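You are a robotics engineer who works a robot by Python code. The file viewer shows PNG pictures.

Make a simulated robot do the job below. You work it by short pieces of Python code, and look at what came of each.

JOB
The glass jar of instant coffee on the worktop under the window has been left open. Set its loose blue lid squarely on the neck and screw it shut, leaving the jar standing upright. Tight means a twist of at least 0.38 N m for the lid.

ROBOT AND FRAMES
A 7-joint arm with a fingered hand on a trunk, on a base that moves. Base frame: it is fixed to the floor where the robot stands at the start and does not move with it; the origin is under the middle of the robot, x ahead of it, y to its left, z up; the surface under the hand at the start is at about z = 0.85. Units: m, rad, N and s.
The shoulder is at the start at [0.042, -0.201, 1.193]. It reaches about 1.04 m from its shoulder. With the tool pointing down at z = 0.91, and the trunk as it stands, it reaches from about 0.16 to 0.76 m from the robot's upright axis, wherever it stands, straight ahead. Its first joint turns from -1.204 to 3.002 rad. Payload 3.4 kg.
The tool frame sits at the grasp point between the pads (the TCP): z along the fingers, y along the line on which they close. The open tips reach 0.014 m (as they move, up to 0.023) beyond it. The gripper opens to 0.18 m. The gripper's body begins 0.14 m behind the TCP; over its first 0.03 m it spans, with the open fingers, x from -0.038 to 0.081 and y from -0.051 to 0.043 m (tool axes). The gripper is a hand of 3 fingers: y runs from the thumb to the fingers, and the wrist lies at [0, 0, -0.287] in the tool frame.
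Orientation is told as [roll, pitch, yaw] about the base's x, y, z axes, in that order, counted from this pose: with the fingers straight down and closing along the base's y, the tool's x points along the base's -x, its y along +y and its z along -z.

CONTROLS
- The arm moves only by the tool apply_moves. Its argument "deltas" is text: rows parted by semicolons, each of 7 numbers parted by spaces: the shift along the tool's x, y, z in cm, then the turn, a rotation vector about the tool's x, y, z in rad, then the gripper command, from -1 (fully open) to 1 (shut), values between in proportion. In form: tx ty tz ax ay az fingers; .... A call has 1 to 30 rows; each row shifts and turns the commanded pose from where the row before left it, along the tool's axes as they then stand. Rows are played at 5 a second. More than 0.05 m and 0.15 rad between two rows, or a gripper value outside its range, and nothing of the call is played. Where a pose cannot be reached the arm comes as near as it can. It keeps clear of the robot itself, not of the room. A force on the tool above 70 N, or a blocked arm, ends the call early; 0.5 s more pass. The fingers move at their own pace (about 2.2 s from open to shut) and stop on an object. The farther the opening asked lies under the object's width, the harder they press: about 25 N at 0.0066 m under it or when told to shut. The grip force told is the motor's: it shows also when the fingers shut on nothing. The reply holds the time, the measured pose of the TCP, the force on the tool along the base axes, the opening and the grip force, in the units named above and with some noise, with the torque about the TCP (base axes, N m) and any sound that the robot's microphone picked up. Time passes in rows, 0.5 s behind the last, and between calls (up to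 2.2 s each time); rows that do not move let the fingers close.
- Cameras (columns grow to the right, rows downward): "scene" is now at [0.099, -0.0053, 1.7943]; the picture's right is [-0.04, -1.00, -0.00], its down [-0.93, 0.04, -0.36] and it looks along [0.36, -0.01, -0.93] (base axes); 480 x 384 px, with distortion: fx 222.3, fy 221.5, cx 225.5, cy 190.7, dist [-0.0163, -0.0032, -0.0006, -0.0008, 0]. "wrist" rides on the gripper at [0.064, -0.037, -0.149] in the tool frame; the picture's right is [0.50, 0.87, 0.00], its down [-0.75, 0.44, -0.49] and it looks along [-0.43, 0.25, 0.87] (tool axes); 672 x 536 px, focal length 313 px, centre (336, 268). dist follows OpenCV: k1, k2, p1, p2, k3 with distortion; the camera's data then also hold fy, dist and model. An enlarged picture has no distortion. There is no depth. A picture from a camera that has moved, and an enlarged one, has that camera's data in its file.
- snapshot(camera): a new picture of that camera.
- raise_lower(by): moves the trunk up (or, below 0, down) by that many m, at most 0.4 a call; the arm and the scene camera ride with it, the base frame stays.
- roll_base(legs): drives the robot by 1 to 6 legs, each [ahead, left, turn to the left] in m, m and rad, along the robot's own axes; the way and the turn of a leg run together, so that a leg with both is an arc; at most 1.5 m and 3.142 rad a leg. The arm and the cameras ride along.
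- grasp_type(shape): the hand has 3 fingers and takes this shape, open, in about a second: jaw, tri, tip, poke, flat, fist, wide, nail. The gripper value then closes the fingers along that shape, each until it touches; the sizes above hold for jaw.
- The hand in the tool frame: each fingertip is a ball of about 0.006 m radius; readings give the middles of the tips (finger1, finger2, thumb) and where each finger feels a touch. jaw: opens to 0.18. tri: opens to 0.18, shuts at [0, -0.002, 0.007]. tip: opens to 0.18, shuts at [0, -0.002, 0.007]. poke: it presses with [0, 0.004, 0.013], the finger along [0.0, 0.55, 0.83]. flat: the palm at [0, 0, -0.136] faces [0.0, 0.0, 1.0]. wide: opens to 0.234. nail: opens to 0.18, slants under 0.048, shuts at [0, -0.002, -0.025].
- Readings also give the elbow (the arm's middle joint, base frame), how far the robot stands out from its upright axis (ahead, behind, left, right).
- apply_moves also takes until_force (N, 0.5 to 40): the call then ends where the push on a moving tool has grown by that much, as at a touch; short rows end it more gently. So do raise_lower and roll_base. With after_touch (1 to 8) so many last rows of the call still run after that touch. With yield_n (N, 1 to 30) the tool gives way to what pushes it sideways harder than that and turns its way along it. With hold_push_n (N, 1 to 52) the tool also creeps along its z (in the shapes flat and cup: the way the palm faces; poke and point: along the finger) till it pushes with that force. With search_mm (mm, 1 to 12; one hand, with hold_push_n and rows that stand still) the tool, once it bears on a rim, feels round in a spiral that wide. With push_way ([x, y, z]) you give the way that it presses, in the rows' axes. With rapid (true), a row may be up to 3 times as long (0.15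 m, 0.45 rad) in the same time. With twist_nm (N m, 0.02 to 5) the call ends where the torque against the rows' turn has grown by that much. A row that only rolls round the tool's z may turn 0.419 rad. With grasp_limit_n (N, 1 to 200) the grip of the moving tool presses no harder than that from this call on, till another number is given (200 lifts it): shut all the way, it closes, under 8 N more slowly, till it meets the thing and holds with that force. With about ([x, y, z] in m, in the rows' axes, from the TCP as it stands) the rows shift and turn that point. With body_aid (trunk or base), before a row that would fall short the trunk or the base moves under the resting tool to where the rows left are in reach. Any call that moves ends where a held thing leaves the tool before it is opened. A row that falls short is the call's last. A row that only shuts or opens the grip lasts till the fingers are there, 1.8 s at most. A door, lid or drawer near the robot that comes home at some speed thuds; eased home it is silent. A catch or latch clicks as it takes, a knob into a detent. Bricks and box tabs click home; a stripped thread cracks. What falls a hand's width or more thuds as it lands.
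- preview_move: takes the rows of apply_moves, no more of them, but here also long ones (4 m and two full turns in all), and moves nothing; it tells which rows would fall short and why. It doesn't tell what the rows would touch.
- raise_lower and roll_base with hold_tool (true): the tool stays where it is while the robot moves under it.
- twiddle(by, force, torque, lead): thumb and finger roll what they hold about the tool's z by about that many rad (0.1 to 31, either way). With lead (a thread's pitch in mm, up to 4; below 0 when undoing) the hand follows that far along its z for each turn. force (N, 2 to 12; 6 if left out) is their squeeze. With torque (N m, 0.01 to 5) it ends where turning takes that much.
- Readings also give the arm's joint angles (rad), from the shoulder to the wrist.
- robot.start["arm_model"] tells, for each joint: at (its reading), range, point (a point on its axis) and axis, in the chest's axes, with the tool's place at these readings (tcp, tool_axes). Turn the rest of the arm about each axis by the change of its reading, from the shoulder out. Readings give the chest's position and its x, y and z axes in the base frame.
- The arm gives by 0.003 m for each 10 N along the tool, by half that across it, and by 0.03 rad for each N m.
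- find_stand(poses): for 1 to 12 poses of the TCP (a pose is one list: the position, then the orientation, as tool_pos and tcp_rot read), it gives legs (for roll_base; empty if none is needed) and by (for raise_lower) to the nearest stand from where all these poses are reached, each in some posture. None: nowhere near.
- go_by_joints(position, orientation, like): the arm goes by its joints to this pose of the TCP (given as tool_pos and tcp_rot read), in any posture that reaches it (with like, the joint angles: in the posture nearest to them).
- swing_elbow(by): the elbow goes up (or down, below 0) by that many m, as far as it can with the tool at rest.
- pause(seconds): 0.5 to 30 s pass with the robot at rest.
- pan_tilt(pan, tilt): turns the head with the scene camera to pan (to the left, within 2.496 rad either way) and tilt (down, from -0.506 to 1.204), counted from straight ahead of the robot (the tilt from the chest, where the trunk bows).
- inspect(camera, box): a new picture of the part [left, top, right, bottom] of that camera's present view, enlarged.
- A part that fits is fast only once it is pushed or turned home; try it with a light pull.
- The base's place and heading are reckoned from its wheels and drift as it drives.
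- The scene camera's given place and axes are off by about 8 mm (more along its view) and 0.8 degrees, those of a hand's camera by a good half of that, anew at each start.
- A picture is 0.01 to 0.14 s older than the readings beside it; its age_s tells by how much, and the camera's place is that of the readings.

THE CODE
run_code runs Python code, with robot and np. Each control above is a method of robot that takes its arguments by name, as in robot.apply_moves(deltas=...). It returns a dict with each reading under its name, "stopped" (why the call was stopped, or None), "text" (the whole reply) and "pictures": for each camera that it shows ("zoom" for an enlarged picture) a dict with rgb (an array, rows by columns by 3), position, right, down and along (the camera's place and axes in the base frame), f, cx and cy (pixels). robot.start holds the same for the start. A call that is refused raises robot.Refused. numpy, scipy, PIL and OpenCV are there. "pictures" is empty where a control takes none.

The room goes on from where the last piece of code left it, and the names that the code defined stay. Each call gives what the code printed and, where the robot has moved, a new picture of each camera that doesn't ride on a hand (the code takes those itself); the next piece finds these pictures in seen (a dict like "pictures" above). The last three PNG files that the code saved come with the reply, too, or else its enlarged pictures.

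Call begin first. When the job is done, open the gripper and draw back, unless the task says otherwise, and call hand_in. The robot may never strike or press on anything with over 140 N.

Request:
begin()

```text
The code runs in /workdir/runs/start0.
t: 0.0
tool_pos: [0.3383, 0.1299, 1.1781]
tcp_rot: [0.0, 0.002, 0.0]
force: [0.4, 0.0, -0.4]
moment: [-0.01, 0.01, -0.02]
grip_width: 0.1801
finger_force: 0.1
shape: jaw
fingertips: [[0.0831, 0.0478, 0.007], [-0.0824, 0.0484, 0.0075], [0.0003, -0.0953, 0.0073]]
joint angles: [1.948, 0.068, -1.033, 1.946, 2.089, -1.941, 0.49]
elbow: [0.4046, -0.1989, 1.3227]
trunk travel left (down, up): [-0.3, 0.242]
robot x, y, heading: [-0.0017, 0.0009, 0.002]
stands out: [0.489, 0.255, 0.237, 0.282]
chest position: [0.0249, -0.0021, 1.1925]
chest axes: [[0.9972, 0.0001, -0.0751], [0.0, 1.0, 0.0016], [0.0751, -0.0016, 0.9972]]
head pan, tilt: [-0.04, 1.201]
at 0 s; pictures: scene
```

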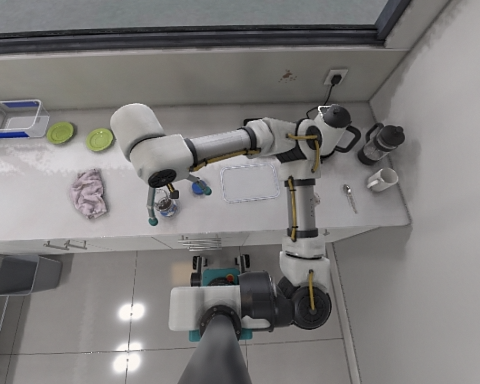

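```python
import numpy as np, json
from PIL import Image
print({k:v for k,v in robot.start.items() if k not in ('pictures','text')})
p=robot.start['pictures']['scene']
print({k:v for k,v in p.items() if k!='rgb'})
r=robot.inspect(camera='scene',box=[140,160,240,240])
z=r['pictures']['zoom']; print({k:v for k,v in z.items() if k!='rgb'}, z['rgb'].shape)
Image.fromarray(z['rgb']).save('z0.png')
r=robot.snapshot(camera='wrist')
w=r['pictures']['wrist']; print({k:v for k,v in w.items() if k!='rgb'})
Image.fromarray(w['rgb']).save('w0.png')
print(r['text'])
```

```text
{'stopped': None, 't': 0.0, 'tool_pos': [0.3383, 0.1299, 1.1781], 'tcp_rot': [0.0, 0.002, 0.0], 'force': [0.4, 0.0, -0.4], 'moment': [-0.01, 0.01, -0.02], 'grip_width': 0.1801, 'finger_force': 0.1, 'shape': 'jaw', 'fingertips': [[0.0831, 0.0478, 0.007], [-0.0824, 0.0484, 0.0075], [0.0003, -0.0953, 0.0073]], 'joint angles': [1.948, 0.068, -1.033, 1.946, 2.089, -1.941, 0.49], 'elbow': [0.4046, -0.1989, 1.3227], 'trunk travel left (down, up)': [-0.3, 0.242], 'robot x, y, heading': [-0.0017, 0.0009, 0.002], 'stands out': [0.489, 0.255, 0.237, 0.282], 'chest position': [0.0249, -0.0021, 1.1925], 'chest axes': [[0.9972, 0.0001, -0.0751], [0.0, 1.0, 0.0016], [0.0751, -0.0016, 0.9972]], 'head pan, tilt': [-0.04, 1.201], 'arm_model': {'at': [1.94849, 0.06842, -1.03376, 1.94587, 2.08968, -1.94133, 0.48991], 'range': [[-1.15192, 2.96706], [-0.40143, 2.56563], [-2.56563, 2.56563], [0.03491, 2.51327], [-2.86234, 2.86234], [-2.00713, 2.00713], [-3.00197, 3.00197]], 'point': [[0.0163, -0.1241, 0.0006], [0.0163, -0.199, 0.0007], [0.1232, -0.2069, 0.0435], [0.3683, -0.1976, 0.1593], [0.3415, -0.096, 0.2132], [0.2875, 0.1341, 0.2962], [0.2918, 0.134, 0.2414]], 'axis': [[-0.0001, -1.0, 0.0016], [0.3716, -0.0015, -0.9284], [0.9262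, -0.0679, 0.3708], [-0.3518, -0.5091, 0.7855], [-0.4653, 0.8233, 0.3252], [0.8798, 0.4705, 0.0677], [0.0778, -0.0022, -0.997]], 'slides': [False, False, False, False, False, False, False], 'tcp': [0.3099, 0.1335, 0.0099], 'tool_axes': [[-0.997, 0.0, -0.0778], [0.0002, 1.0, -0.0022], [0.0778, -0.0022, -0.997]]}}
{'position': array([ 0.099 , -0.0053,  1.7943]), 'right': array([-0.0404, -0.9992, -0.0015]), 'down': array([-0.9324,  0.0383, -0.3594]), 'along': array([ 0.3592, -0.0131, -0.9332]), 'f': 222.3, 'cx': 225.5, 'cy': 190.7, 'fy': 221.5, 'dist': array([-0.0163, -0.0032, -0.0006, -0.0008,  0.    ]), 'model': 'radial', 'age_s': 0.022}
{'position': array([ 0.099 , -0.0053,  1.7943]), 'right': array([-0.0404, -0.9992, -0.0015]), 'down': array([-0.9324,  0.0383, -0.3594]), 'along': array([ 0.3592, -0.0131, -0.9332]), 'f': 1060.2, 'cx': 409.7, 'cy': 146.9, 'age_s': 0.022} (384, 480, 3)
{'position': array([0.2753, 0.094 , 1.3274]), 'right': array([-5.014e-01,  8.652e-01,  8.000e-04]), 'down': array([0.7535, 0.4362, 0.492 ]), 'along': array([ 0.4252,  0.2473, -0.8706]), 'f': 312.6, 'cx': 336.0, 'cy': 268.0, 'age_s': 0.03}
taken
at 0 s; pictures: z0.png, w0.png
```

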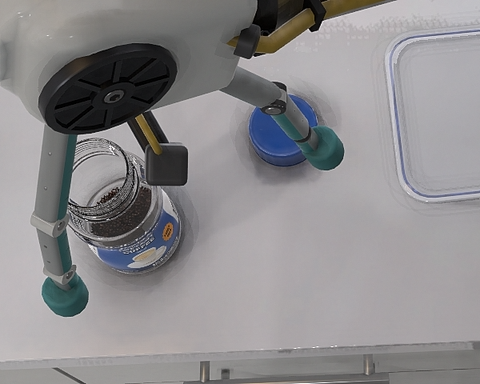

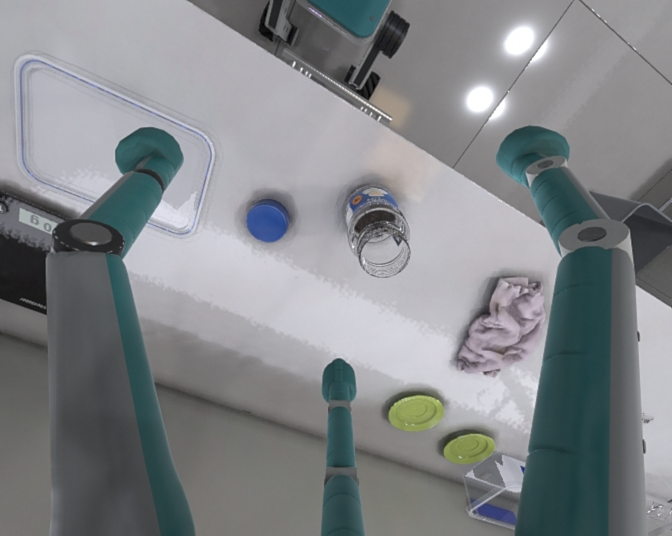

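```python
from scipy.spatial.transform import Rotation as Rot
import cv2
R0=np.diag([-1.,1.,-1.])
def Rtool(rpy): return Rot.from_euler('xyz',rpy).as_matrix()@R0
def ray(p,u,v):
    if 'dist' in p and p.get('dist') is not None:
        K=np.array([[p['f'],0,p['cx']],[0,p.get('fy',p['f']),p['cy']],[0,0,1]])
        x,y=cv2.undistortPoints(np.array([[[u,v]]],float),K,np.array(p['dist']))[0,0]
    else:
        x=(u-p['cx'])/p['f']; y=(v-p['cy'])/p['f']
    d=np.array(p['along'])+x*np.array(p['right'])+y*np.array(p['down'])
    return np.array(p['position']),d/np.linalg.norm(d)
def onz(p,u,v,z):
    o,d=ray(p,u,v); return o+d*(z-o[2])/d[2]
def proj(p,X):
    X=np.atleast_2d(X)-p['position']
    a=X@p['along']
    return np.stack([p['cx']+p['f']*(X@p['right'])/a,p['cy']+p['f']*(X@p['down'])/a],1)
def tri(rays):
    A=np.zeros((3,3));b=np.zeros(3)
    for o,d in rays:
        M=np.eye(3)-np.outer(d,d);A+=M;b+=M@o
    X=np.linalg.solve(A,b)
    return X,[np.linalg.norm(np.cross(X-o,d)) for o,d in rays]
def save(p,n): Image.fromarray(p['rgb']).save(n)
def zoom(cam,box,n=None):
    z=robot.inspect(camera=cam,box=[int(b) for b in box])['pictures']['zoom']
    if n: save(z,n)
    return z
def snap(cam,n=None):
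    z=robot.snapshot(camera=cam)['pictures'][cam]
    if n: save(z,n)
    return z
w0=w
zj0=zoom('wrist',[310,175,450,287],'zj0.png')
zl0=zoom('wrist',[212,175,324,265],'zl0.png')
print(onz(w0,267,221,0.87),onz(w0,372,208,0.85))
print(zj0['rgb'].shape)
```

```text
[0.47989357 0.08951748 0.87      ] [0.38554475 0.22422456 0.85      ]
(536, 672, 3)
at 0 s; pictures: zj0.png, zl0.png
```

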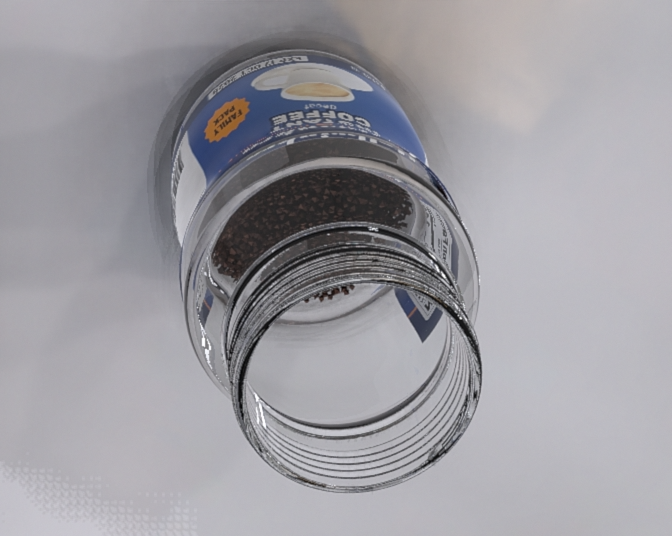

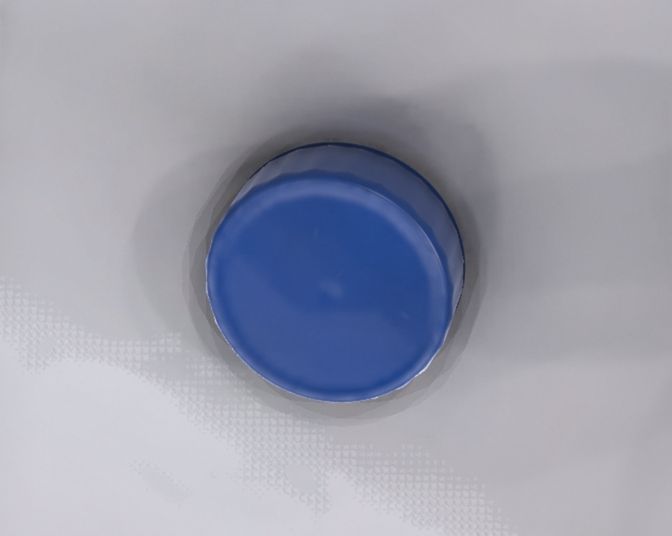

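```python
S={'last':robot.start,'g':-1.0}
def upd(r,show=True):
    S['last']=r
    if show:
        print({k:r.get(k) for k in ['t','stopped','tool_pos','tcp_rot','force','moment','grip_width','finger_force','joint angles']})
    return r
def pose():
    r=S['last']; return np.array(r['tool_pos']),Rtool(r['tcp_rot'])
def rows_to(P,R,g,step=0.03,rstep=0.12,P0=None,Ra=None):
    if P0 is None: P0,Ra=pose()
    P=np.array(P,float)
    rv=Rot.from_matrix(Ra.T@R).as_rotvec()
    n=max(1,int(np.ceil(np.linalg.norm(P-P0)/step)),int(np.ceil(np.linalg.norm(rv)/rstep)))
    rows=[];Rc=Ra
    for i in range(n):
        d=Rc.T@(P-P0)/n*100
        rows.append([*d,*(rv/n),g]); Rc=Rc@Rot.from_rotvec(rv/n).as_matrix()
    return rows
def fmt(rows): return '; '.join(' '.join('%.5f'%x for x in r) for r in rows)
def go(P,rpy=None,g=None,step=0.03,rstep=0.12,show=True,**kw):
    if g is None: g=S['g']
    S['g']=g
    R=pose()[1] if rpy is None else Rtool(rpy)
    rows=rows_to(P,R,g,step,rstep)
    r=None
    for i in range(0,len(rows),30):
        r=robot.apply_moves(deltas=fmt(rows[i:i+30]),**kw)
        S['last']=r
        if r['stopped']: break
    return upd(r,show)
r=go([0.46,0.26,1.16],[0,0,0])
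print(r['text'])
w1=snap('wrist','w1.png')
```

```text
{'t': 2.5, 'stopped': None, 'tool_pos': [0.4607, 0.2589, 1.1628], 'tcp_rot': [0.0, 0.004, 0.0], 'force': [-0.7, -0.3, 0.3], 'moment': [-0.02, 0.01, -0.03], 'grip_width': 0.1801, 'finger_force': 0.1, 'joint angles': [2.103, -0.223, -1.353, 1.274, 1.976, -1.791, 0.023]}
t: 2.5
tool_pos: [0.4607, 0.2589, 1.1628]
tcp_rot: [0.0, 0.004, 0.0]
force: [-0.7, -0.3, 0.3]
moment: [-0.02, 0.01, -0.03]
grip_width: 0.1801
finger_force: 0.1
shape: jaw
fingertips: [[0.0831, 0.0478, 0.007], [-0.0824, 0.0484, 0.0075], [0.0003, -0.0953, 0.0073]]
joint angles: [2.103, -0.223, -1.353, 1.274, 1.976, -1.791, 0.023]
elbow: [0.3697, -0.0873, 1.3622]
joints allow a turn about the tool's z of: [3.316, -2.967]
trunk travel left (down, up): [-0.3, 0.242]
robot x, y, heading: [-0.0017, 0.0009, 0.002]
stands out: [0.553, 0.255, 0.318, 0.272]
chest position: [0.0259, -0.0011, 1.1934]
chest axes: [[0.9971, 0.0001, -0.0759], [0.0, 1.0, 0.0006], [0.0759, -0.0006, 0.9971]]
head pan, tilt: [-0.04, 1.201]
at 2 s; pictures: scene, w1.png
```

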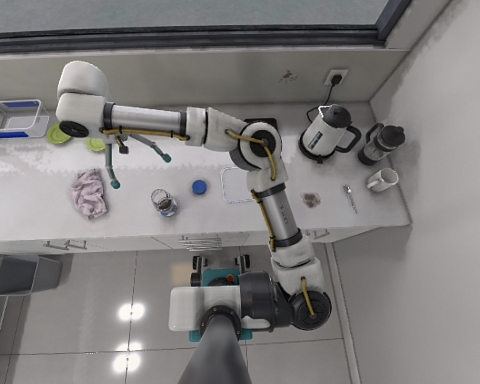

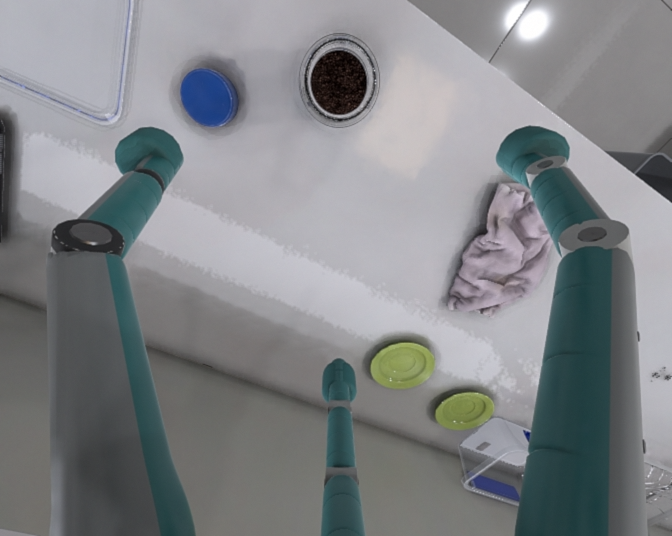

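```python
zj1=zoom('wrist',[270,24,410,136],'zj1.png')
zl1=zoom('wrist',[154,52,266,142],'zl1.png')
zs1=zoom('scene',[140,165,220,229],'zs1.png')
for z in (zj1,zl1,zs1): print({k:v for k,v in z.items() if k!='rgb'})
```

```text
{'position': array([0.3972, 0.2234, 1.3123]), 'right': array([-0.4994,  0.8663,  0.0009]), 'down': array([0.7544, 0.4344, 0.492 ]), 'along': array([ 0.4258,  0.2464, -0.8706]), 'f': 1496.1, 'cx': 316.9, 'cy': 1167.7, 'age_s': 0.041}
{'position': array([0.3972, 0.2234, 1.3123]), 'right': array([-0.4994,  0.8663,  0.0009]), 'down': array([0.7544, 0.4344, 0.492 ]), 'along': array([ 0.4258,  0.2464, -0.8706]), 'f': 1861.8, 'cx': 1086.4, 'cy': 1286.4, 'age_s': 0.041}
{'position': array([ 0.0999, -0.0035,  1.7936]), 'right': array([-4.040e-02, -9.992e-01, -4.000e-04]), 'down': array([-0.9325,  0.0379, -0.3593]), 'along': array([ 0.359 , -0.0141, -0.9332]), 'f': 1326.0, 'cx': 511.8, 'cy': 153.8, 'age_s': 0.032}
at 2 s; pictures: zj1.png, zl1.png, zs1.png
```

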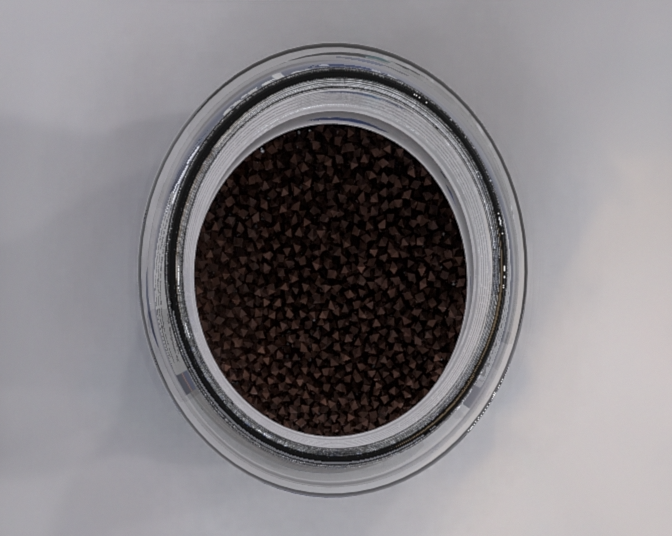

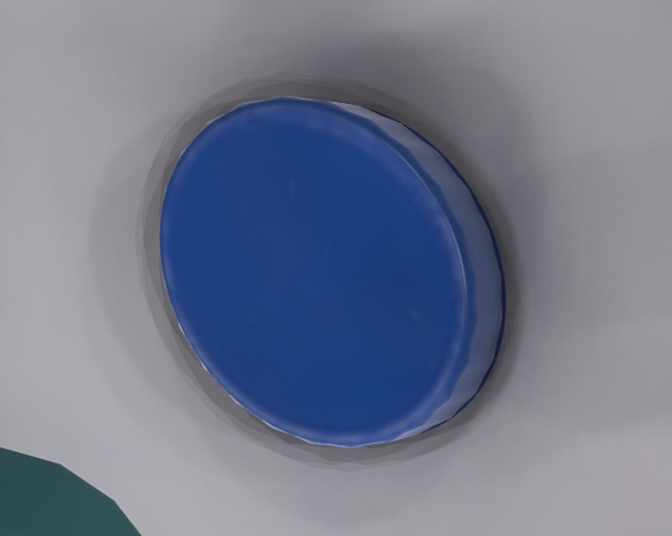

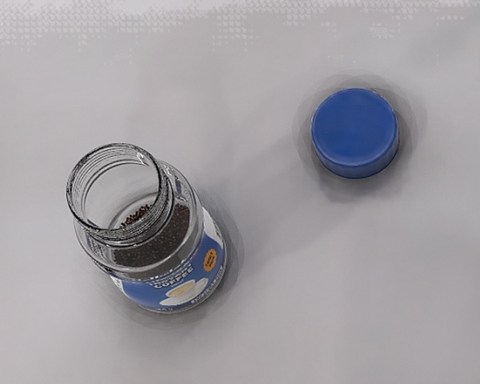

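```python
from scipy.optimize import least_squares
def fitc(obs,x0):
    def res(x):
        out=[]
        for p,pts in obs:
            for u,v in pts:
                X=onz(p,u,v,x[2]); out.append(np.hypot(*(X[:2]-x[:2]))-x[3])
        return np.array(out)
    s=least_squares(res,x0); return s.x.round(4),np.abs(s.fun).max().round(4)
lid0=[(206,275),(222,215),(265,181),(315,172),(380,191),(430,238),(448,290),(436,350),(395,390),(340,402),(280,389),(228,345)]
lid1=[(160,240),(178,155),(230,108),(290,97),(370,125),(430,185),(466,280),(457,360),(415,425),(350,446),(270,425),(200,360)]
lids=[(311,128),(322,100),(354,88),(385,101),(396,130),(385,157),(354,168),(323,156)]
print('lid',fitc([(zl0,lid0),(zl1,lid1)],[.48,.09,.87,.03]))
print('lid',fitc([(zl0,lid0),(zl1,lid1),(zs1,lids)],[.48,.09,.87,.03]))
jar0=[(240,385),(258,325),(300,289),(355,277),(420,291),(465,330),(482,380),(465,440),(420,478),(358,492),(295,475),(255,435)]
jar1=[(175,270),(200,170),(255,102),(337,76),(420,105),(478,180),(500,275),(478,370),(420,435),(337,457),(255,435),(195,365)]
jars=[(67,190),(82,157),(118,143),(152,158),(164,188),(150,220),(115,233),(80,219)]
print('jar',fitc([(zj0,jar0),(zj1,jar1)],[.4,.22,1,.03]))
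print('jar',fitc([(zj0,jar0),(zj1,jar1),(zs1,jars)],[.4,.22,1,.03]))
for z,n in ((zj0,'a.png'),(zj1,'b.png')):
    Image.fromarray(z['rgb']).resize((1344,1072),Image.LANCZOS).save(n)
```

```text
lid (array([0.4827, 0.0903, 0.8754, 0.0314]), np.float64(0.0012))
lid (array([0.4786, 0.0936, 0.8844, 0.0312]), np.float64(0.0064))
jar (array([0.3891, 0.224 , 1.0107, 0.0286]), np.float64(0.002))
jar (array([0.3886, 0.2261, 1.0123, 0.029 ]), np.float64(0.0083))
at 2 s; pictures: a.png, b.png
```

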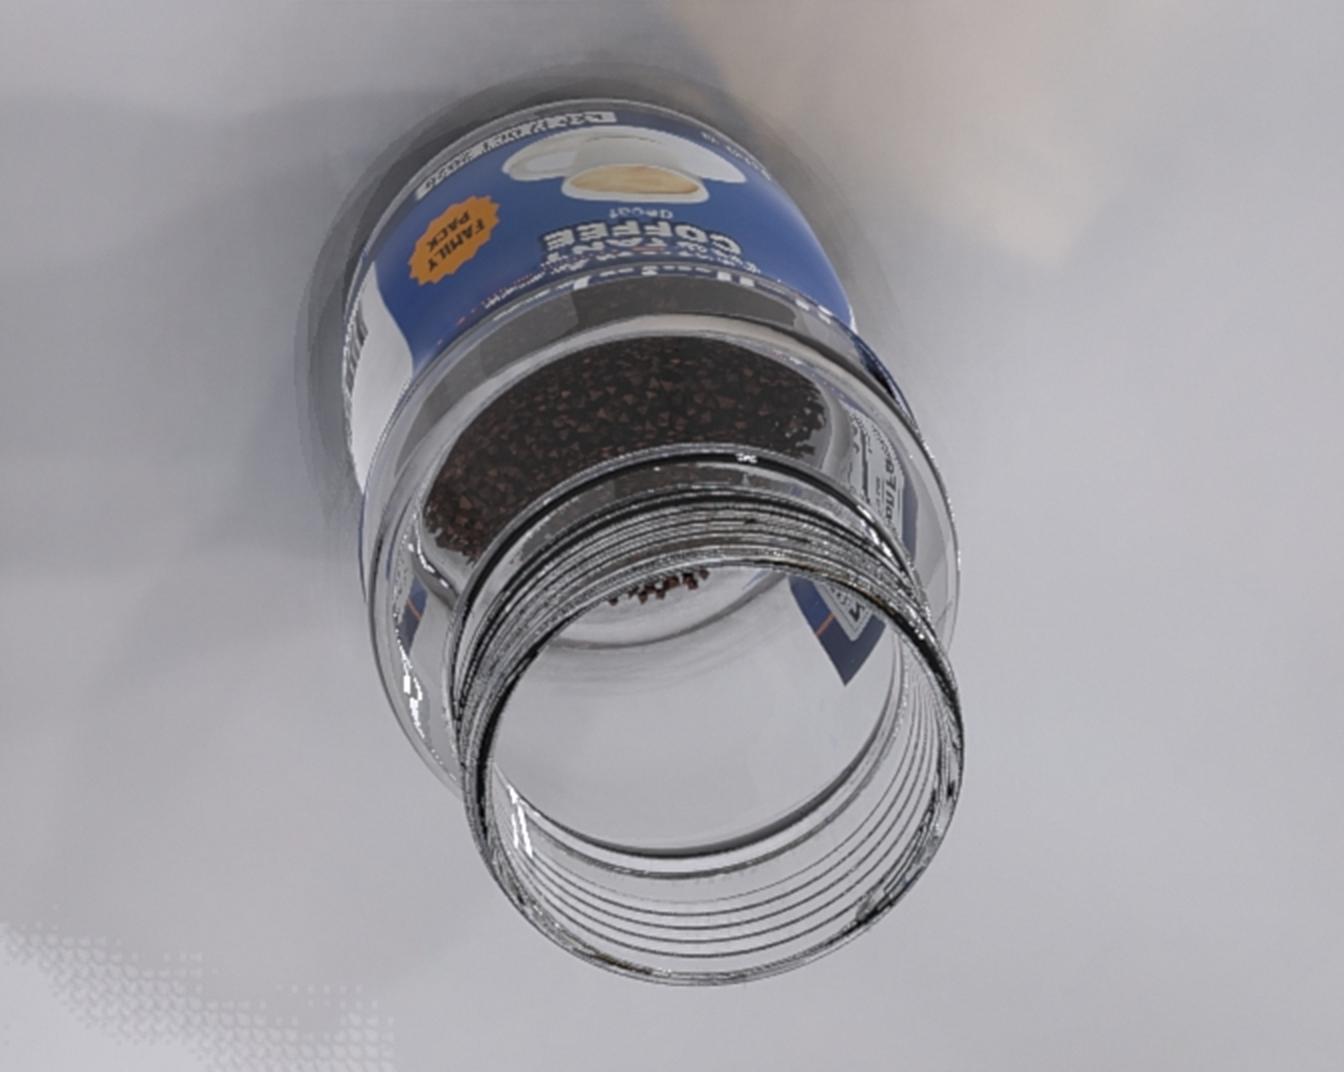

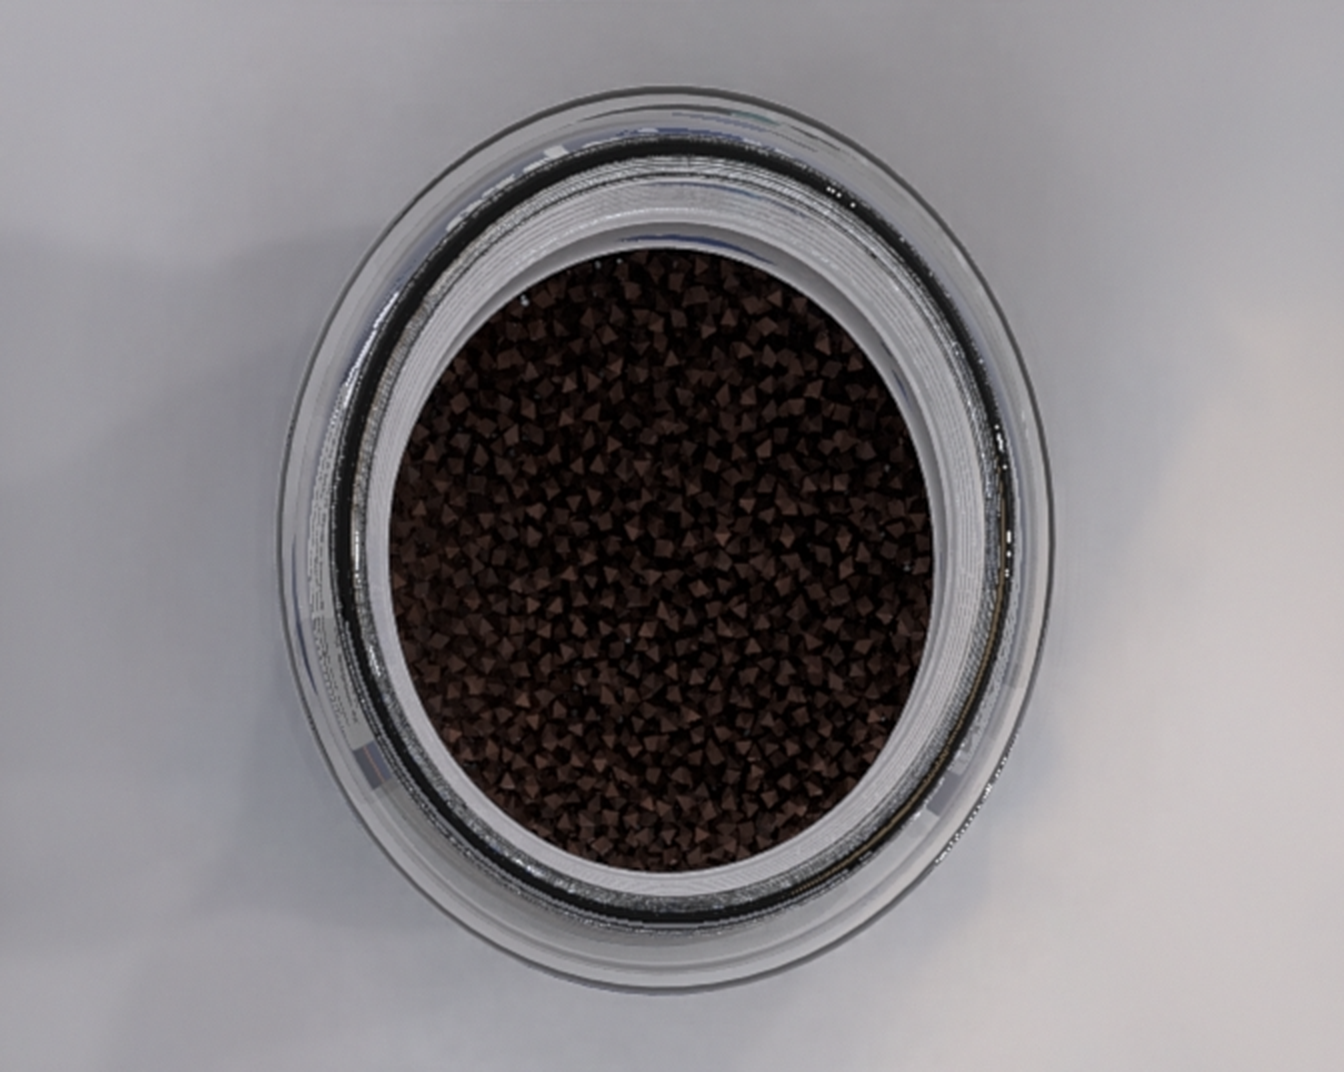

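```python
r=go([0.47,0.12,1.13],[0,0,0])
r=upd(robot.grasp_type(shape='tri'))
for g in (-0.5,-0.2,0.0,0.15,0.3,0.45):
    r=robot.apply_moves(deltas=f'0 0 0 0 0 0 {g}'); S['last']=r;S['g']=g
    print(g,r['grip_width'],r['fingertips'],r['finger_force'])
w=snap('wrist','w.png')
```

```text
{'t': 4.0, 'stopped': None, 'tool_pos': [0.4675, 0.122, 1.1287], 'tcp_rot': [-0.001, -0.011, 0.001], 'force': [0.4, 1.5, -0.5], 'moment': [0.01, 0.04, 0.04], 'grip_width': 0.1801, 'finger_force': 0.1, 'joint angles': [2.032, 0.157, -1.382, 1.744, 1.984, -1.738, 0.086]}
{'t': 4.9, 'stopped': None, 'tool_pos': [0.4674, 0.122, 1.1288], 'tcp_rot': [-0.003, -0.011, 0.001], 'force': [0.2, -0.2, -0.2], 'moment': [-0.01, 0.04, -0.01], 'grip_width': 0.1801, 'finger_force': 0.0, 'joint angles': [2.032, 0.159, -1.382, 1.744, 1.986, -1.74, 0.084]}
-0.5 0.1333 [[0.0625, 0.0361, 0.0075], [-0.0631, 0.0375, 0.0071], [0.0, -0.0738, 0.0068]] 0.1
-0.2 0.1088 [[0.0512, 0.0293, 0.0073], [-0.0525, 0.031, 0.0071], [0.0002, -0.061, 0.0079]] 0.1
0.0 0.0893 [[0.0435, 0.0253, 0.0081], [-0.0438, 0.0251, 0.0078], [0.0008, -0.0507, 0.008]] 0.1
0.15 0.0756 [[0.0382, 0.022, 0.0068], [-0.0374, 0.0216, 0.0075], [-0.0004, -0.0453, 0.0086]] 0.0
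0.3 0.0625 [[0.0318, 0.0177, 0.0071], [-0.0317, 0.0184, 0.0073], [-0.0002, -0.0381, 0.0073]] 0.0
0.45 0.0496 [[0.0262, 0.0153, 0.0068], [-0.0269, 0.015, 0.0069], [-0.0011, -0.0309, 0.0069]] 0.1
at 12 s; pictures: scene, w.png
```

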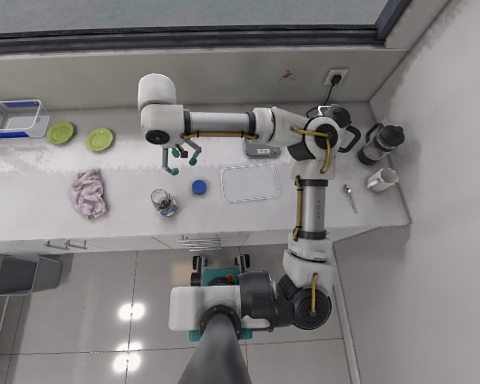

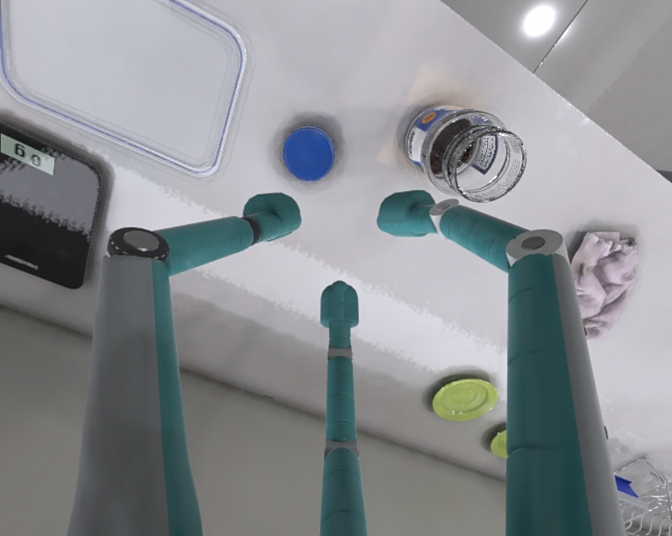

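```python
LID=np.array([0.4827,0.0903,0.8754]); JAR=np.array([0.389,0.224,1.011])
def zoom_at(X,half,n=None):
    w=robot.snapshot(camera='wrist')['pictures']['wrist']
    u,v=proj(w,X)[0]
    hw=half; hh=half*536/672
    u=np.clip(u,hw,672-hw); v=np.clip(v,hh,536-hh)
    r=robot.inspect(camera='wrist',box=[int(u-hw),int(v-hh),int(u+hw),int(v+hh)])
    z=r['pictures']['zoom']
    if n: save(z,n)
    return z
cal=[]
for yaw in (0,1.2,2.4,-1.2,-2.4):
    r=go([0.48,0.09,1.08],[0,0,yaw],g=-1,rstep=0.14)
    r=upd(robot.pause(seconds=0.5),False)
    z=zoom_at(LID,70)
    cal.append((z,r))
Image.fromarray(np.hstack([cv2.resize(c[0]['rgb'],(336,268)) for c in cal])).save('c.png')
```

```text
{'t': 13.3, 'stopped': None, 'tool_pos': [0.4796, 0.0902, 1.077], 'tcp_rot': [0.002, 0.002, -0.001], 'force': [-0.6, -0.4, 0.8], 'moment': [0.04, 0.01, -0.01], 'grip_width': 0.1477, 'finger_force': 0.1, 'joint angles': [1.951, 0.248, -1.428, 1.843, 1.918, -1.696, 0.068]}
{'t': 16.3, 'stopped': None, 'tool_pos': [0.4794, 0.0896, 1.0843], 'tcp_rot': [0.008, -0.004, 1.198], 'force': [0.1, 0.1, -0.5], 'moment': [-0.02, 0.02, 0.0], 'grip_width': 0.1801, 'finger_force': 0.1, 'joint angles': [1.892, 0.243, -1.36, 1.836, 1.885, -1.758, -1.119]}
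{'t': 19.2, 'stopped': None, 'tool_pos': [0.4826, 0.0888, 1.0801], 'tcp_rot': [0.001, 0.003, 2.406], 'force': [1.0, 0.3, 0.2], 'moment': [-0.04, -0.01, -0.01], 'grip_width': 0.1801, 'finger_force': 0.0, 'joint angles': [1.899, 0.239, -1.372, 1.84, 1.88, -1.752, -2.325]}
{'t': 21.4, 'stopped': None, 'tool_pos': [0.4805, 0.0907, 1.0808], 'tcp_rot': [-0.002, 0.005, -3.136], 'force': [0.0, -0.1, -0.5], 'moment': [-0.04, -0.03, 0.01], 'grip_width': 0.1801, 'finger_force': 0.0, 'joint angles': [1.66, 0.171, -1.114, 1.855, 1.717, -2.007, -3.0]}
{'t': 22.3, 'stopped': None, 'tool_pos': [0.4802, 0.0905, 1.0815], 'tcp_rot': [0.0, 0.005, -3.129], 'force': [0.7, -0.1, 0.3], 'moment': [-0.01, 0.02, -0.02], 'grip_width': 0.1801, 'finger_force': 0.1, 'joint angles': [1.662, 0.171, -1.114, 1.857, 1.719, -2.007, -3.004]}
at 23 s; pictures: scene, c.png
```

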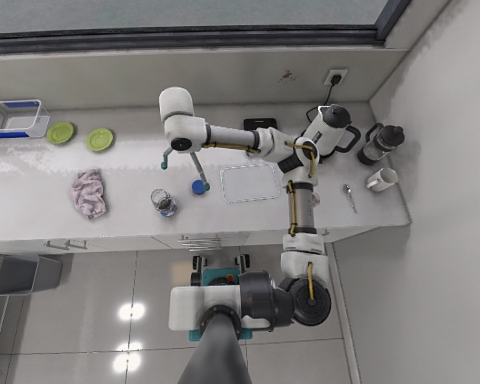

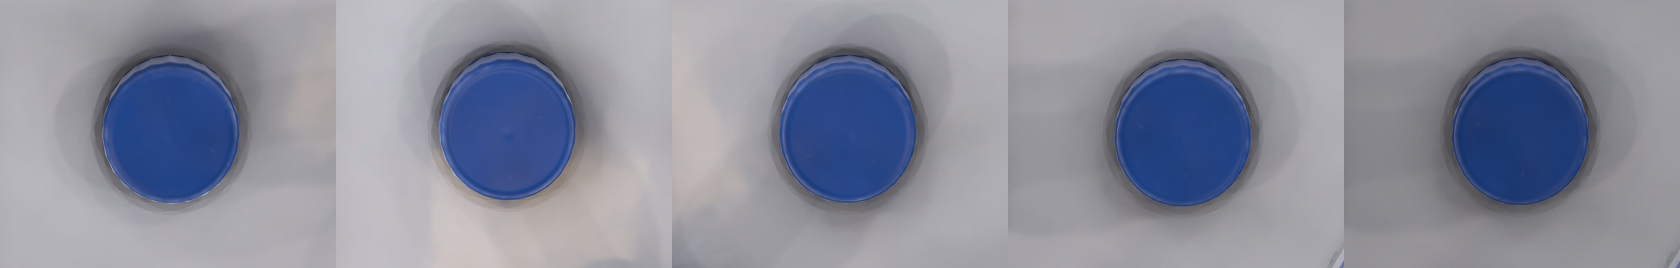

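```python
print(S['last']['text'])
for P,yaw in (([0.48,0.09,1.08],1.8),([0.48,0.09,1.08],0.3),([0.48,0.09,1.08],-1.2),([0.48,0.09,1.08],-2.4)):
    r=go(P,[0,0,yaw],g=-1,rstep=0.14)
    if yaw<0:
        r=upd(robot.pause(seconds=0.5),False)
        z=zoom_at(LID,70)
        cal.append((z,r))
Image.fromarray(np.hstack([cv2.resize(c[0]['rgb'],(336,268)) for c in cal[-2:]])).save('c.png')
```

```text
t: 22.8
tool_pos: [0.4802, 0.0904, 1.0814]
tcp_rot: [-0.002, 0.004, -3.128]
force: [0.1, -0.6, -0.7]
mean force: [0.05, -0.2, 0.06]
moment: [-0.02, 0.01, 0.02]
grip_width: 0.1801
finger_force: 0.0
shape: tri
fingertips: [[0.083, 0.0476, 0.0075], [-0.0836, 0.0486, 0.0067], [0.0, -0.0957, 0.008]]
joint angles: [1.662, 0.171, -1.114, 1.857, 1.719, -2.007, -3.005]
elbow: [0.427, -0.2395, 1.213]
trunk travel left (down, up): [-0.3, 0.242]
robot x, y, heading: [-0.0017, 0.0009, 0.002]
stands out: [0.573, 0.255, 0.237, 0.312]
chest position: [0.0251, -0.0018, 1.1948]
chest axes: [[0.9972, 0.0001, -0.0747], [0.0, 1.0, 0.002], [0.0747, -0.0019, 0.9972]]
head pan, tilt: [-0.04, 1.201]
{'t': 26.2, 'stopped': None, 'tool_pos': [0.4797, 0.0901, 1.0804], 'tcp_rot': [-0.006, 0.006, 1.801], 'force': [0.0, 0.1, 0.1], 'moment': [0.0, 0.03, 0.02], 'grip_width': 0.1801, 'finger_force': 0.1, 'joint angles': [1.955, 0.246, -1.443, 1.848, 1.913, -1.682, -1.731]}
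{'t': 29.4, 'stopped': None, 'tool_pos': [0.4801, 0.0906, 1.0806], 'tcp_rot': [0.002, 0.006, 0.302], 'force': [0.0, 0.8, -0.1], 'moment': [0.02, 0.02, 0.01], 'grip_width': 0.1801, 'finger_force': 0.0, 'joint angles': [2.124, 0.241, -1.616, 1.826, 2.046, -1.527, -0.309]}
{'t': 32.2, 'stopped': None, 'tool_pos': [0.4796, 0.0896, 1.0801], 'tcp_rot': [0.005, -0.002, -1.203], 'force': [-0.1, -0.7, 0.0], 'moment': [0.02, -0.04, 0.03], 'grip_width': 0.1801, 'finger_force': 0.1, 'joint angles': [2.328, 0.195, -1.829, 1.824, 2.203, -1.339, 1.093]}
{'t': 35.1, 'stopped': None, 'tool_pos': [0.4813, 0.0901, 1.0769], 'tcp_rot': [-0.007, 0.0, -2.406], 'force': [-0.1, -0.2, 0.5], 'moment': [0.01, -0.01, -0.01], 'grip_width': 0.1801, 'finger_force': 0.0, 'joint angles': [2.522, 0.091, -2.042, 1.782, 2.438, -1.176, 2.119]}
at 36 s; pictures: scene, c.png
```

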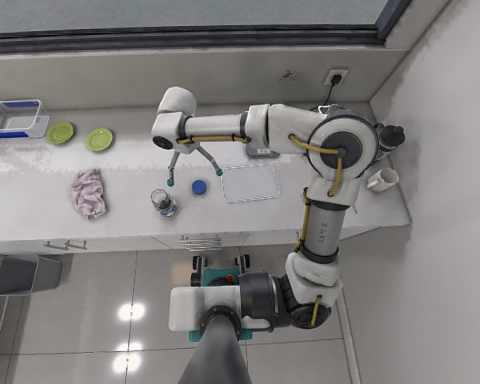

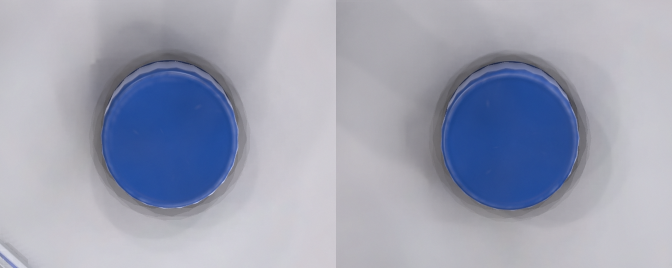

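```python
jcal=[]
for yaw in (-2.2,-0.8,0.8,2.2):
    r=go([0.389,0.224,1.10],[0,0,yaw],g=-1,rstep=0.14)
    r=upd(robot.pause(seconds=0.5),False)
    z=zoom_at(JAR-[0,0,0.01],85)
    jcal.append((z,r))
Image.fromarray(np.vstack([np.hstack([c[0]['rgb'] for c in jcal[:2]]),np.hstack([c[0]['rgb'] for c in jcal[2:]])])).save('c.png')
```

```text
{'t': 37.4, 'stopped': None, 'tool_pos': [0.3884, 0.2248, 1.0981], 'tcp_rot': [0.009, -0.003, -2.2], 'force': [-0.3, 0.6, 0.0], 'moment': [-0.02, -0.04, 0.02], 'grip_width': 0.1801, 'finger_force': 0.0, 'joint angles': [2.505, -0.138, -1.785, 1.669, 2.431, -1.26, 2.189]}
{'t': 40.7, 'stopped': None, 'tool_pos': [0.3877, 0.2238, 1.0998], 'tcp_rot': [0.003, 0.006, -0.8], 'force': [-0.6, 0.2, 0.1], 'moment': [0.0, -0.01, 0.0], 'grip_width': 0.1801, 'finger_force': 0.0, 'joint angles': [2.25, -0.07, -1.569, 1.705, 2.168, -1.452, 0.969]}
{'t': 44.2, 'stopped': None, 'tool_pos': [0.3895, 0.2232, 1.1011], 'tcp_rot': [0.002, 0.003, 0.807], 'force': [0.4, -0.2, -0.4], 'moment': [0.05, -0.04, -0.01], 'grip_width': 0.1801, 'finger_force': 0.1, 'joint angles': [2.023, -0.079, -1.374, 1.716, 1.974, -1.672, -0.524]}
{'t': 47.5, 'stopped': None, 'tool_pos': [0.3925, 0.2245, 1.099], 'tcp_rot': [-0.005, 0.003, 2.198], 'force': [-0.9, -1.3, 0.0], 'moment': [-0.05, 0.02, -0.01], 'grip_width': 0.1801, 'finger_force': 0.1, 'joint angles': [1.995, -0.086, -1.335, 1.723, 1.941, -1.712, -1.894]}
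at 48 s; pictures: scene, c.png
```

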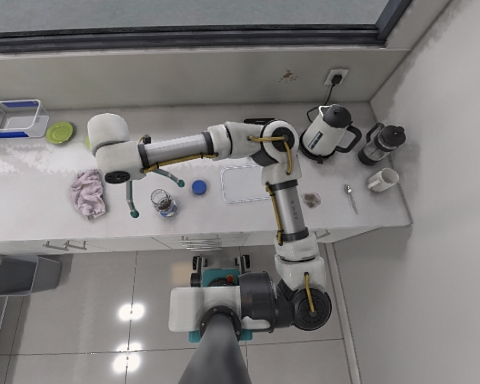

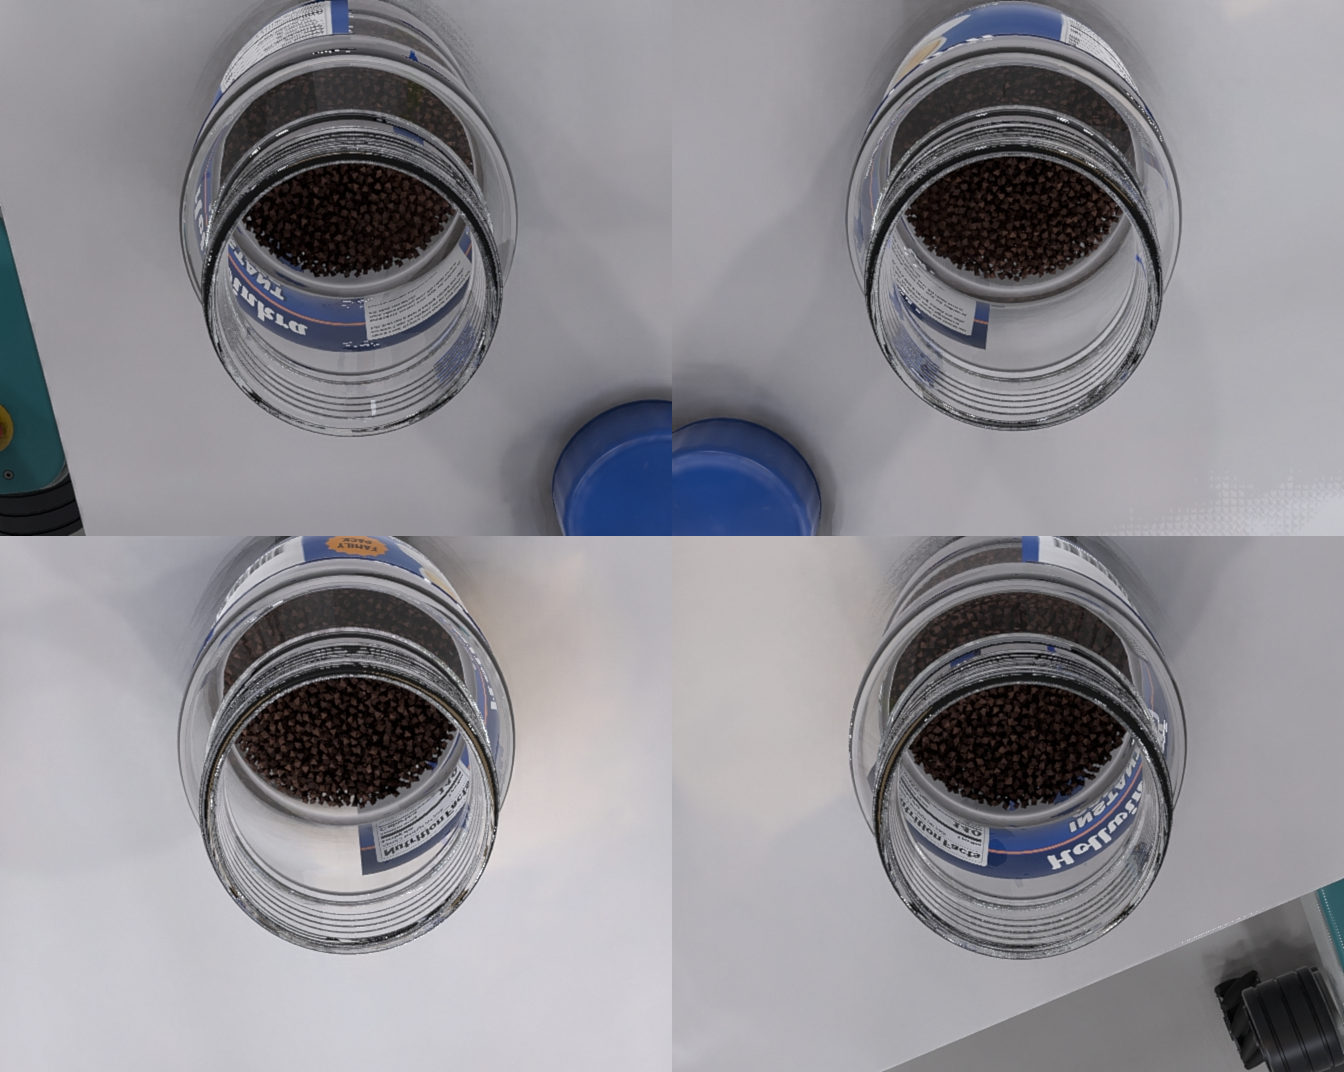

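```python
def corr(p,c):
    M=np.stack([p['right'],p['down'],p['along']],1)
    M2=M@Rot.from_rotvec(c[3:6]).as_matrix()
    q=dict(p); q['position']=np.array(p['position'])+M@c[:3]
    q['right'],q['down'],q['along']=M2.T
    return q
ANG=np.linspace(0,2*np.pi,24,endpoint=False); DIRS=np.stack([np.cos(ANG),np.sin(ANG)],1)
def lidsil(z):
    im=z['rgb'].astype(int)
    m=((im[...,2]-im[...,0])>22).astype(np.uint8)
    m=cv2.morphologyEx(m,cv2.MORPH_CLOSE,np.ones((7,7),np.uint8))
    n,l,st,ce=cv2.connectedComponentsWithStats(m)
    k=1+np.argmin([np.hypot(*(ce[i]-[336,268])) if st[i,4]>5000 else 1e9 for i in range(1,n)])
    ys,xs=np.nonzero(l==k)
    return (np.stack([xs,ys],1)@DIRS.T).max(0)
TH=np.linspace(0,2*np.pi,120,endpoint=False)
def circ(x,y,z,r): return np.stack([x+r*np.cos(TH),y+r*np.sin(TH),np.full_like(TH,z)],1)
lidobs=[(z,lidsil(z)) for z in [c[0] for c in cal]+[zl0,zl1]]
# jar rim: left,right,top,bottom extents
jobs=[(jcal[0][0],(203,502,152,436)),(jcal[1][0],(193,491,147,431)),(jcal[2][0],(200,498,134,418)),(jcal[3][0],(202,500,138,423)),(zj0,(236,482,276,492))]
def res(x):
    c=x[:6]; out=[]
    for z,s in lidobs:
        q=corr(z,c)
        P=np.vstack([circ(x[6],x[7],x[8]-0.001,x[10]),circ(x[6],x[7],x[9],x[11])])
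        out+=list(((proj(q,P)@DIRS.T).max(0)-s)/z['f']*0.35/0.001/2.5)
    for z,e in jobs:
        uv=proj(corr(z,c),circ(*x[12:16]))
        out+=list((np.array([uv[:,0].min(),uv[:,0].max(),uv[:,1].min(),uv[:,1].max()])-e)/z['f']*0.25/0.001)
    out+=list(c[:3]/0.004)+list(c[3:]/0.008)+[(x[10]-x[11])/0.001]
    return np.array(out)
s=least_squares(res,np.r_[np.zeros(6),.4827,.09,.875,.85,.0314,.0314,.389,.224,1.011,.0286],x_scale=0.001)
print(s.x.round(4)); print(np.sqrt(np.diag(np.linalg.inv(s.jac.T@s.jac))).round(4))
print(np.abs(s.fun[:24*len(lidobs)]).reshape(-1,24).max(1).round(2)*2.5, s.fun[24*len(lidobs):].round(2))
CC=s.x[:6]
```

```text
[-0.0026 -0.0027 -0.0015 -0.0047  0.0018  0.0048  0.483   0.0885  0.8739
  0.8487  0.0321  0.032   0.3893  0.2225  1.0108  0.0292]
[0.001  0.0023 0.0035 0.0038 0.0032 0.0034 0.0003 0.0003 0.0048 0.0059
 0.0005 0.0006 0.0003 0.0003 0.0044 0.0003]
[0.85  1.05  0.65  0.5   0.35  0.525 0.775 0.75  0.425] [-0.09 -0.79 -0.4  -0.03  0.24 -0.44 -0.57  0.14 -0.28 -0.87 -0.25  0.76
  0.66  0.1  -0.3   0.23  0.08 -0.12  0.25  0.38 -0.65 -0.68 -0.38 -0.59
  0.22  0.6   0.06]
at 48 s; pictures: none, as the robot has not moved
```

```python
LID=np.array([0.483,0.0885,0.874]); JAR=np.array([0.3893,0.2225,1.011])
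r=go([0.483,0.0885,1.09],[0,0,2.6],g=0.0)
r=go([0.483,0.0885,0.92],[0,0,2.6],g=0.0,step=0.02,until_force=None) if False else go([0.483,0.0885,0.92],[0,0,2.6],g=0.0,step=0.02)
r=go([0.483,0.0885,0.905],[0,0,2.6],g=0.0,step=0.01)
r=upd(robot.pause(seconds=0.5))
w=snap('wrist','w.png')
z=zoom_at(LID,110,'z.png')
lidobs.append((z,lidsil(z)))
zs=zoom('scene',[140,145,240,225],'zs.png')
```

```text
{'t': 49.7, 'stopped': None, 'tool_pos': [0.48, 0.089, 1.091], 'tcp_rot': [0.004, -0.002, 2.605], 'force': [-0.7, -0.6, 0.3], 'moment': [0.02, 0.02, -0.04], 'grip_width': 0.0853, 'finger_force': 0.1, 'joint angles': [1.932, 0.237, -1.37, 1.822, 1.915, -1.758, -2.531]}
{'t': 52.0, 'stopped': None, 'tool_pos': [0.4842, 0.0893, 0.9175], 'tcp_rot': [-0.003, -0.002, 2.601], 'force': [-0.5, 0.1, -0.5], 'moment': [0.03, 0.03, 0.02], 'grip_width': 0.0899, 'finger_force': 0.0, 'joint angles': [1.681, 0.272, -1.581, 1.948, 1.602, -1.557, -2.498]}
{'t': 52.9, 'stopped': None, 'tool_pos': [0.4831, 0.087, 0.906], 'tcp_rot': [0.004, 0.003, 2.593], 'force': [0.3, -1.0, 0.1], 'moment': [0.0, 0.01, 0.02], 'grip_width': 0.0899, 'finger_force': 0.1, 'joint angles': [1.667, 0.271, -1.597, 1.953, 1.583, -1.55, -2.482]}
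{'t': 53.4, 'stopped': None, 'tool_pos': [0.4829, 0.0869, 0.9059], 'tcp_rot': [0.004, 0.003, 2.593], 'force': [0.0, 0.0, -0.3], 'moment': [-0.03, -0.03, -0.04], 'grip_width': 0.0899, 'finger_force': 0.1, 'joint angles': [1.665, 0.271, -1.597, 1.953, 1.583, -1.55, -2.484]}
at 53 s; pictures: scene, w.png, z.png, zs.png
```

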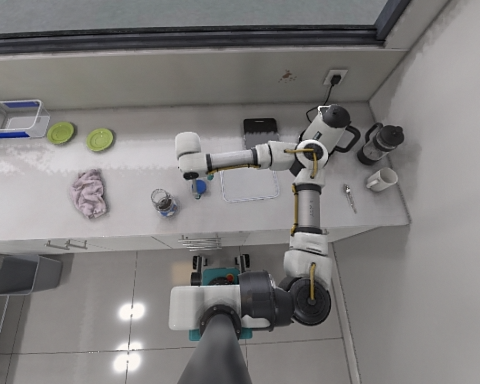

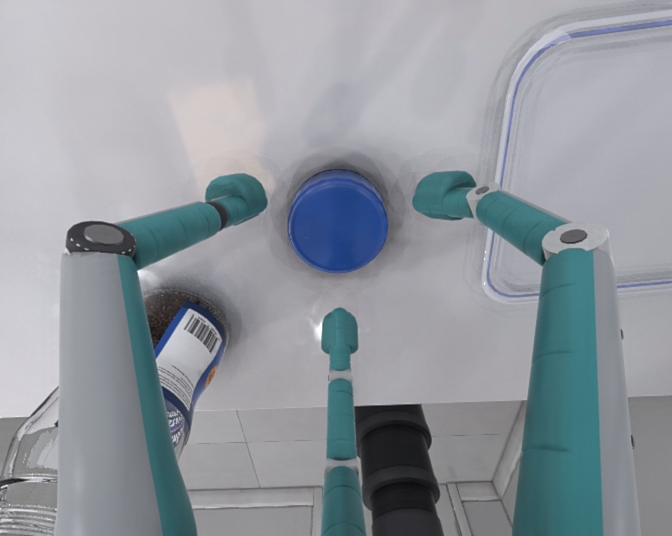

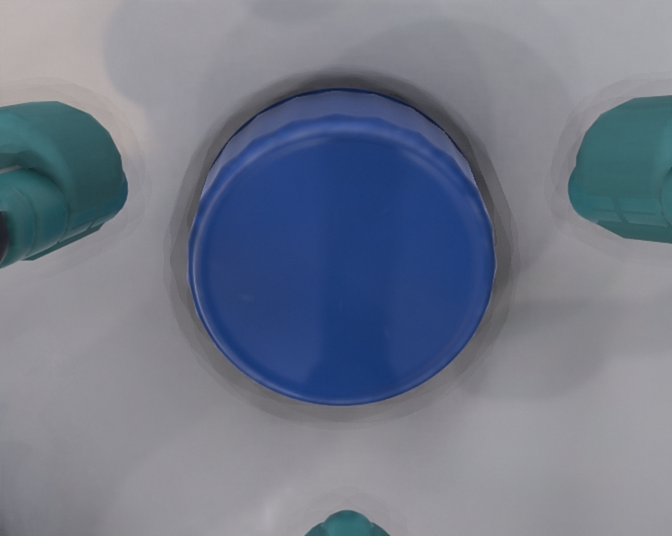

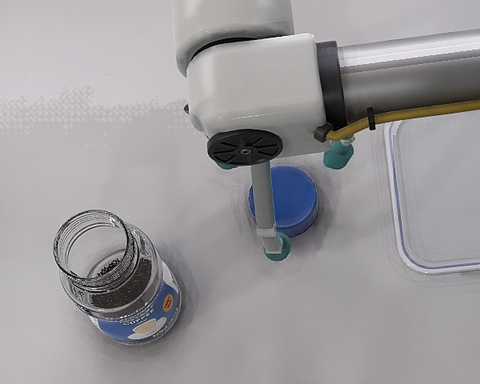

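```python
s=least_squares(res,s.x,x_scale=0.001)
print(s.x.round(4)); print(np.sqrt(np.diag(np.linalg.inv(s.jac.T@s.jac))).round(4))
CC=s.x[:6]
r=go([s.x[6],s.x[7],0.878],[0,0,2.6],step=0.01)
r=go([s.x[6],s.x[7],0.856],[0,0,2.6],step=0.002,until_force=3)
print(r['text'])
w=snap('wrist','w.png')
```

```text
[-1.8000e-03 -1.7000e-03 -7.0000e-04 -1.5000e-03  4.0000e-04  2.4000e-03
  4.8310e-01  8.8600e-02  8.7300e-01  8.4750e-01  3.2100e-02  3.2000e-02
  3.8920e-01  2.2250e-01  1.0115e+00  2.9000e-02]
[0.0008 0.0022 0.0035 0.0027 0.0027 0.0033 0.0003 0.0002 0.0043 0.0053
 0.0004 0.0005 0.0003 0.0003 0.0044 0.0003]
{'t': 54.4, 'stopped': None, 'tool_pos': [0.4841, 0.09, 0.8789], 'tcp_rot': [-0.005, -0.005, 2.603], 'force': [-0.3, 0.2, 0.3], 'moment': [0.03, 0.0, -0.02], 'grip_width': 0.0899, 'finger_force': 0.0, 'joint angles': [1.634, 0.271, -1.637, 1.951, 1.536, -1.508, -2.494]}
{'t': 56.9, 'stopped': "stopped in row 10: the force on the tool changed by as much as was asked; the commanded pose now lies on the row's line, as far along as the tool got", 'tool_pos': [0.4826, 0.0892, 0.8658], 'tcp_rot': [0.004, 0.003, 2.605], 'force': [-0.4, -0.5, -0.2], 'moment': [0.0, -0.03, -0.03], 'grip_width': 0.09, 'finger_force': 0.1, 'joint angles': [1.614, 0.264, -1.655, 1.944, 1.511, -1.501, -2.492]}
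t: 56.9
tool_pos: [0.4826, 0.0892, 0.8658]
tcp_rot: [0.004, 0.003, 2.605]
force: [-0.4, -0.5, -0.2]
moment: [0.0, -0.03, -0.03]
grip_width: 0.09
finger_force: 0.1
shape: tri
fingertips: [[0.0447, 0.026, 0.0073], [-0.045, 0.0248, 0.0067], [-0.0001, -0.0509, 0.0054]]
joint angles: [1.614, 0.264, -1.655, 1.944, 1.511, -1.501, -2.492]
elbow: [0.4191, -0.2716, 1.1818]
joints allow a turn about the tool's z of: [5.585, -0.349]
trunk travel left (down, up): [-0.302, 0.24]
robot x, y, heading: [-0.0018, 0.0009, 0.002]
stands out: [0.582, 0.255, 0.237, 0.333]
chest position: [0.0245, -0.0015, 1.1957]
chest axes: [[0.9973, 0.0002, -0.0736], [0.0, 1.0, 0.0023], [0.0736, -0.0023, 0.9973]]
head pan, tilt: [-0.04, 1.201]
stopped in row 10: the force on the tool changed by as much as was asked; the commanded pose now lies on the row's line, as far along as the tool got
at 57 s; pictures: scene, w.png
```

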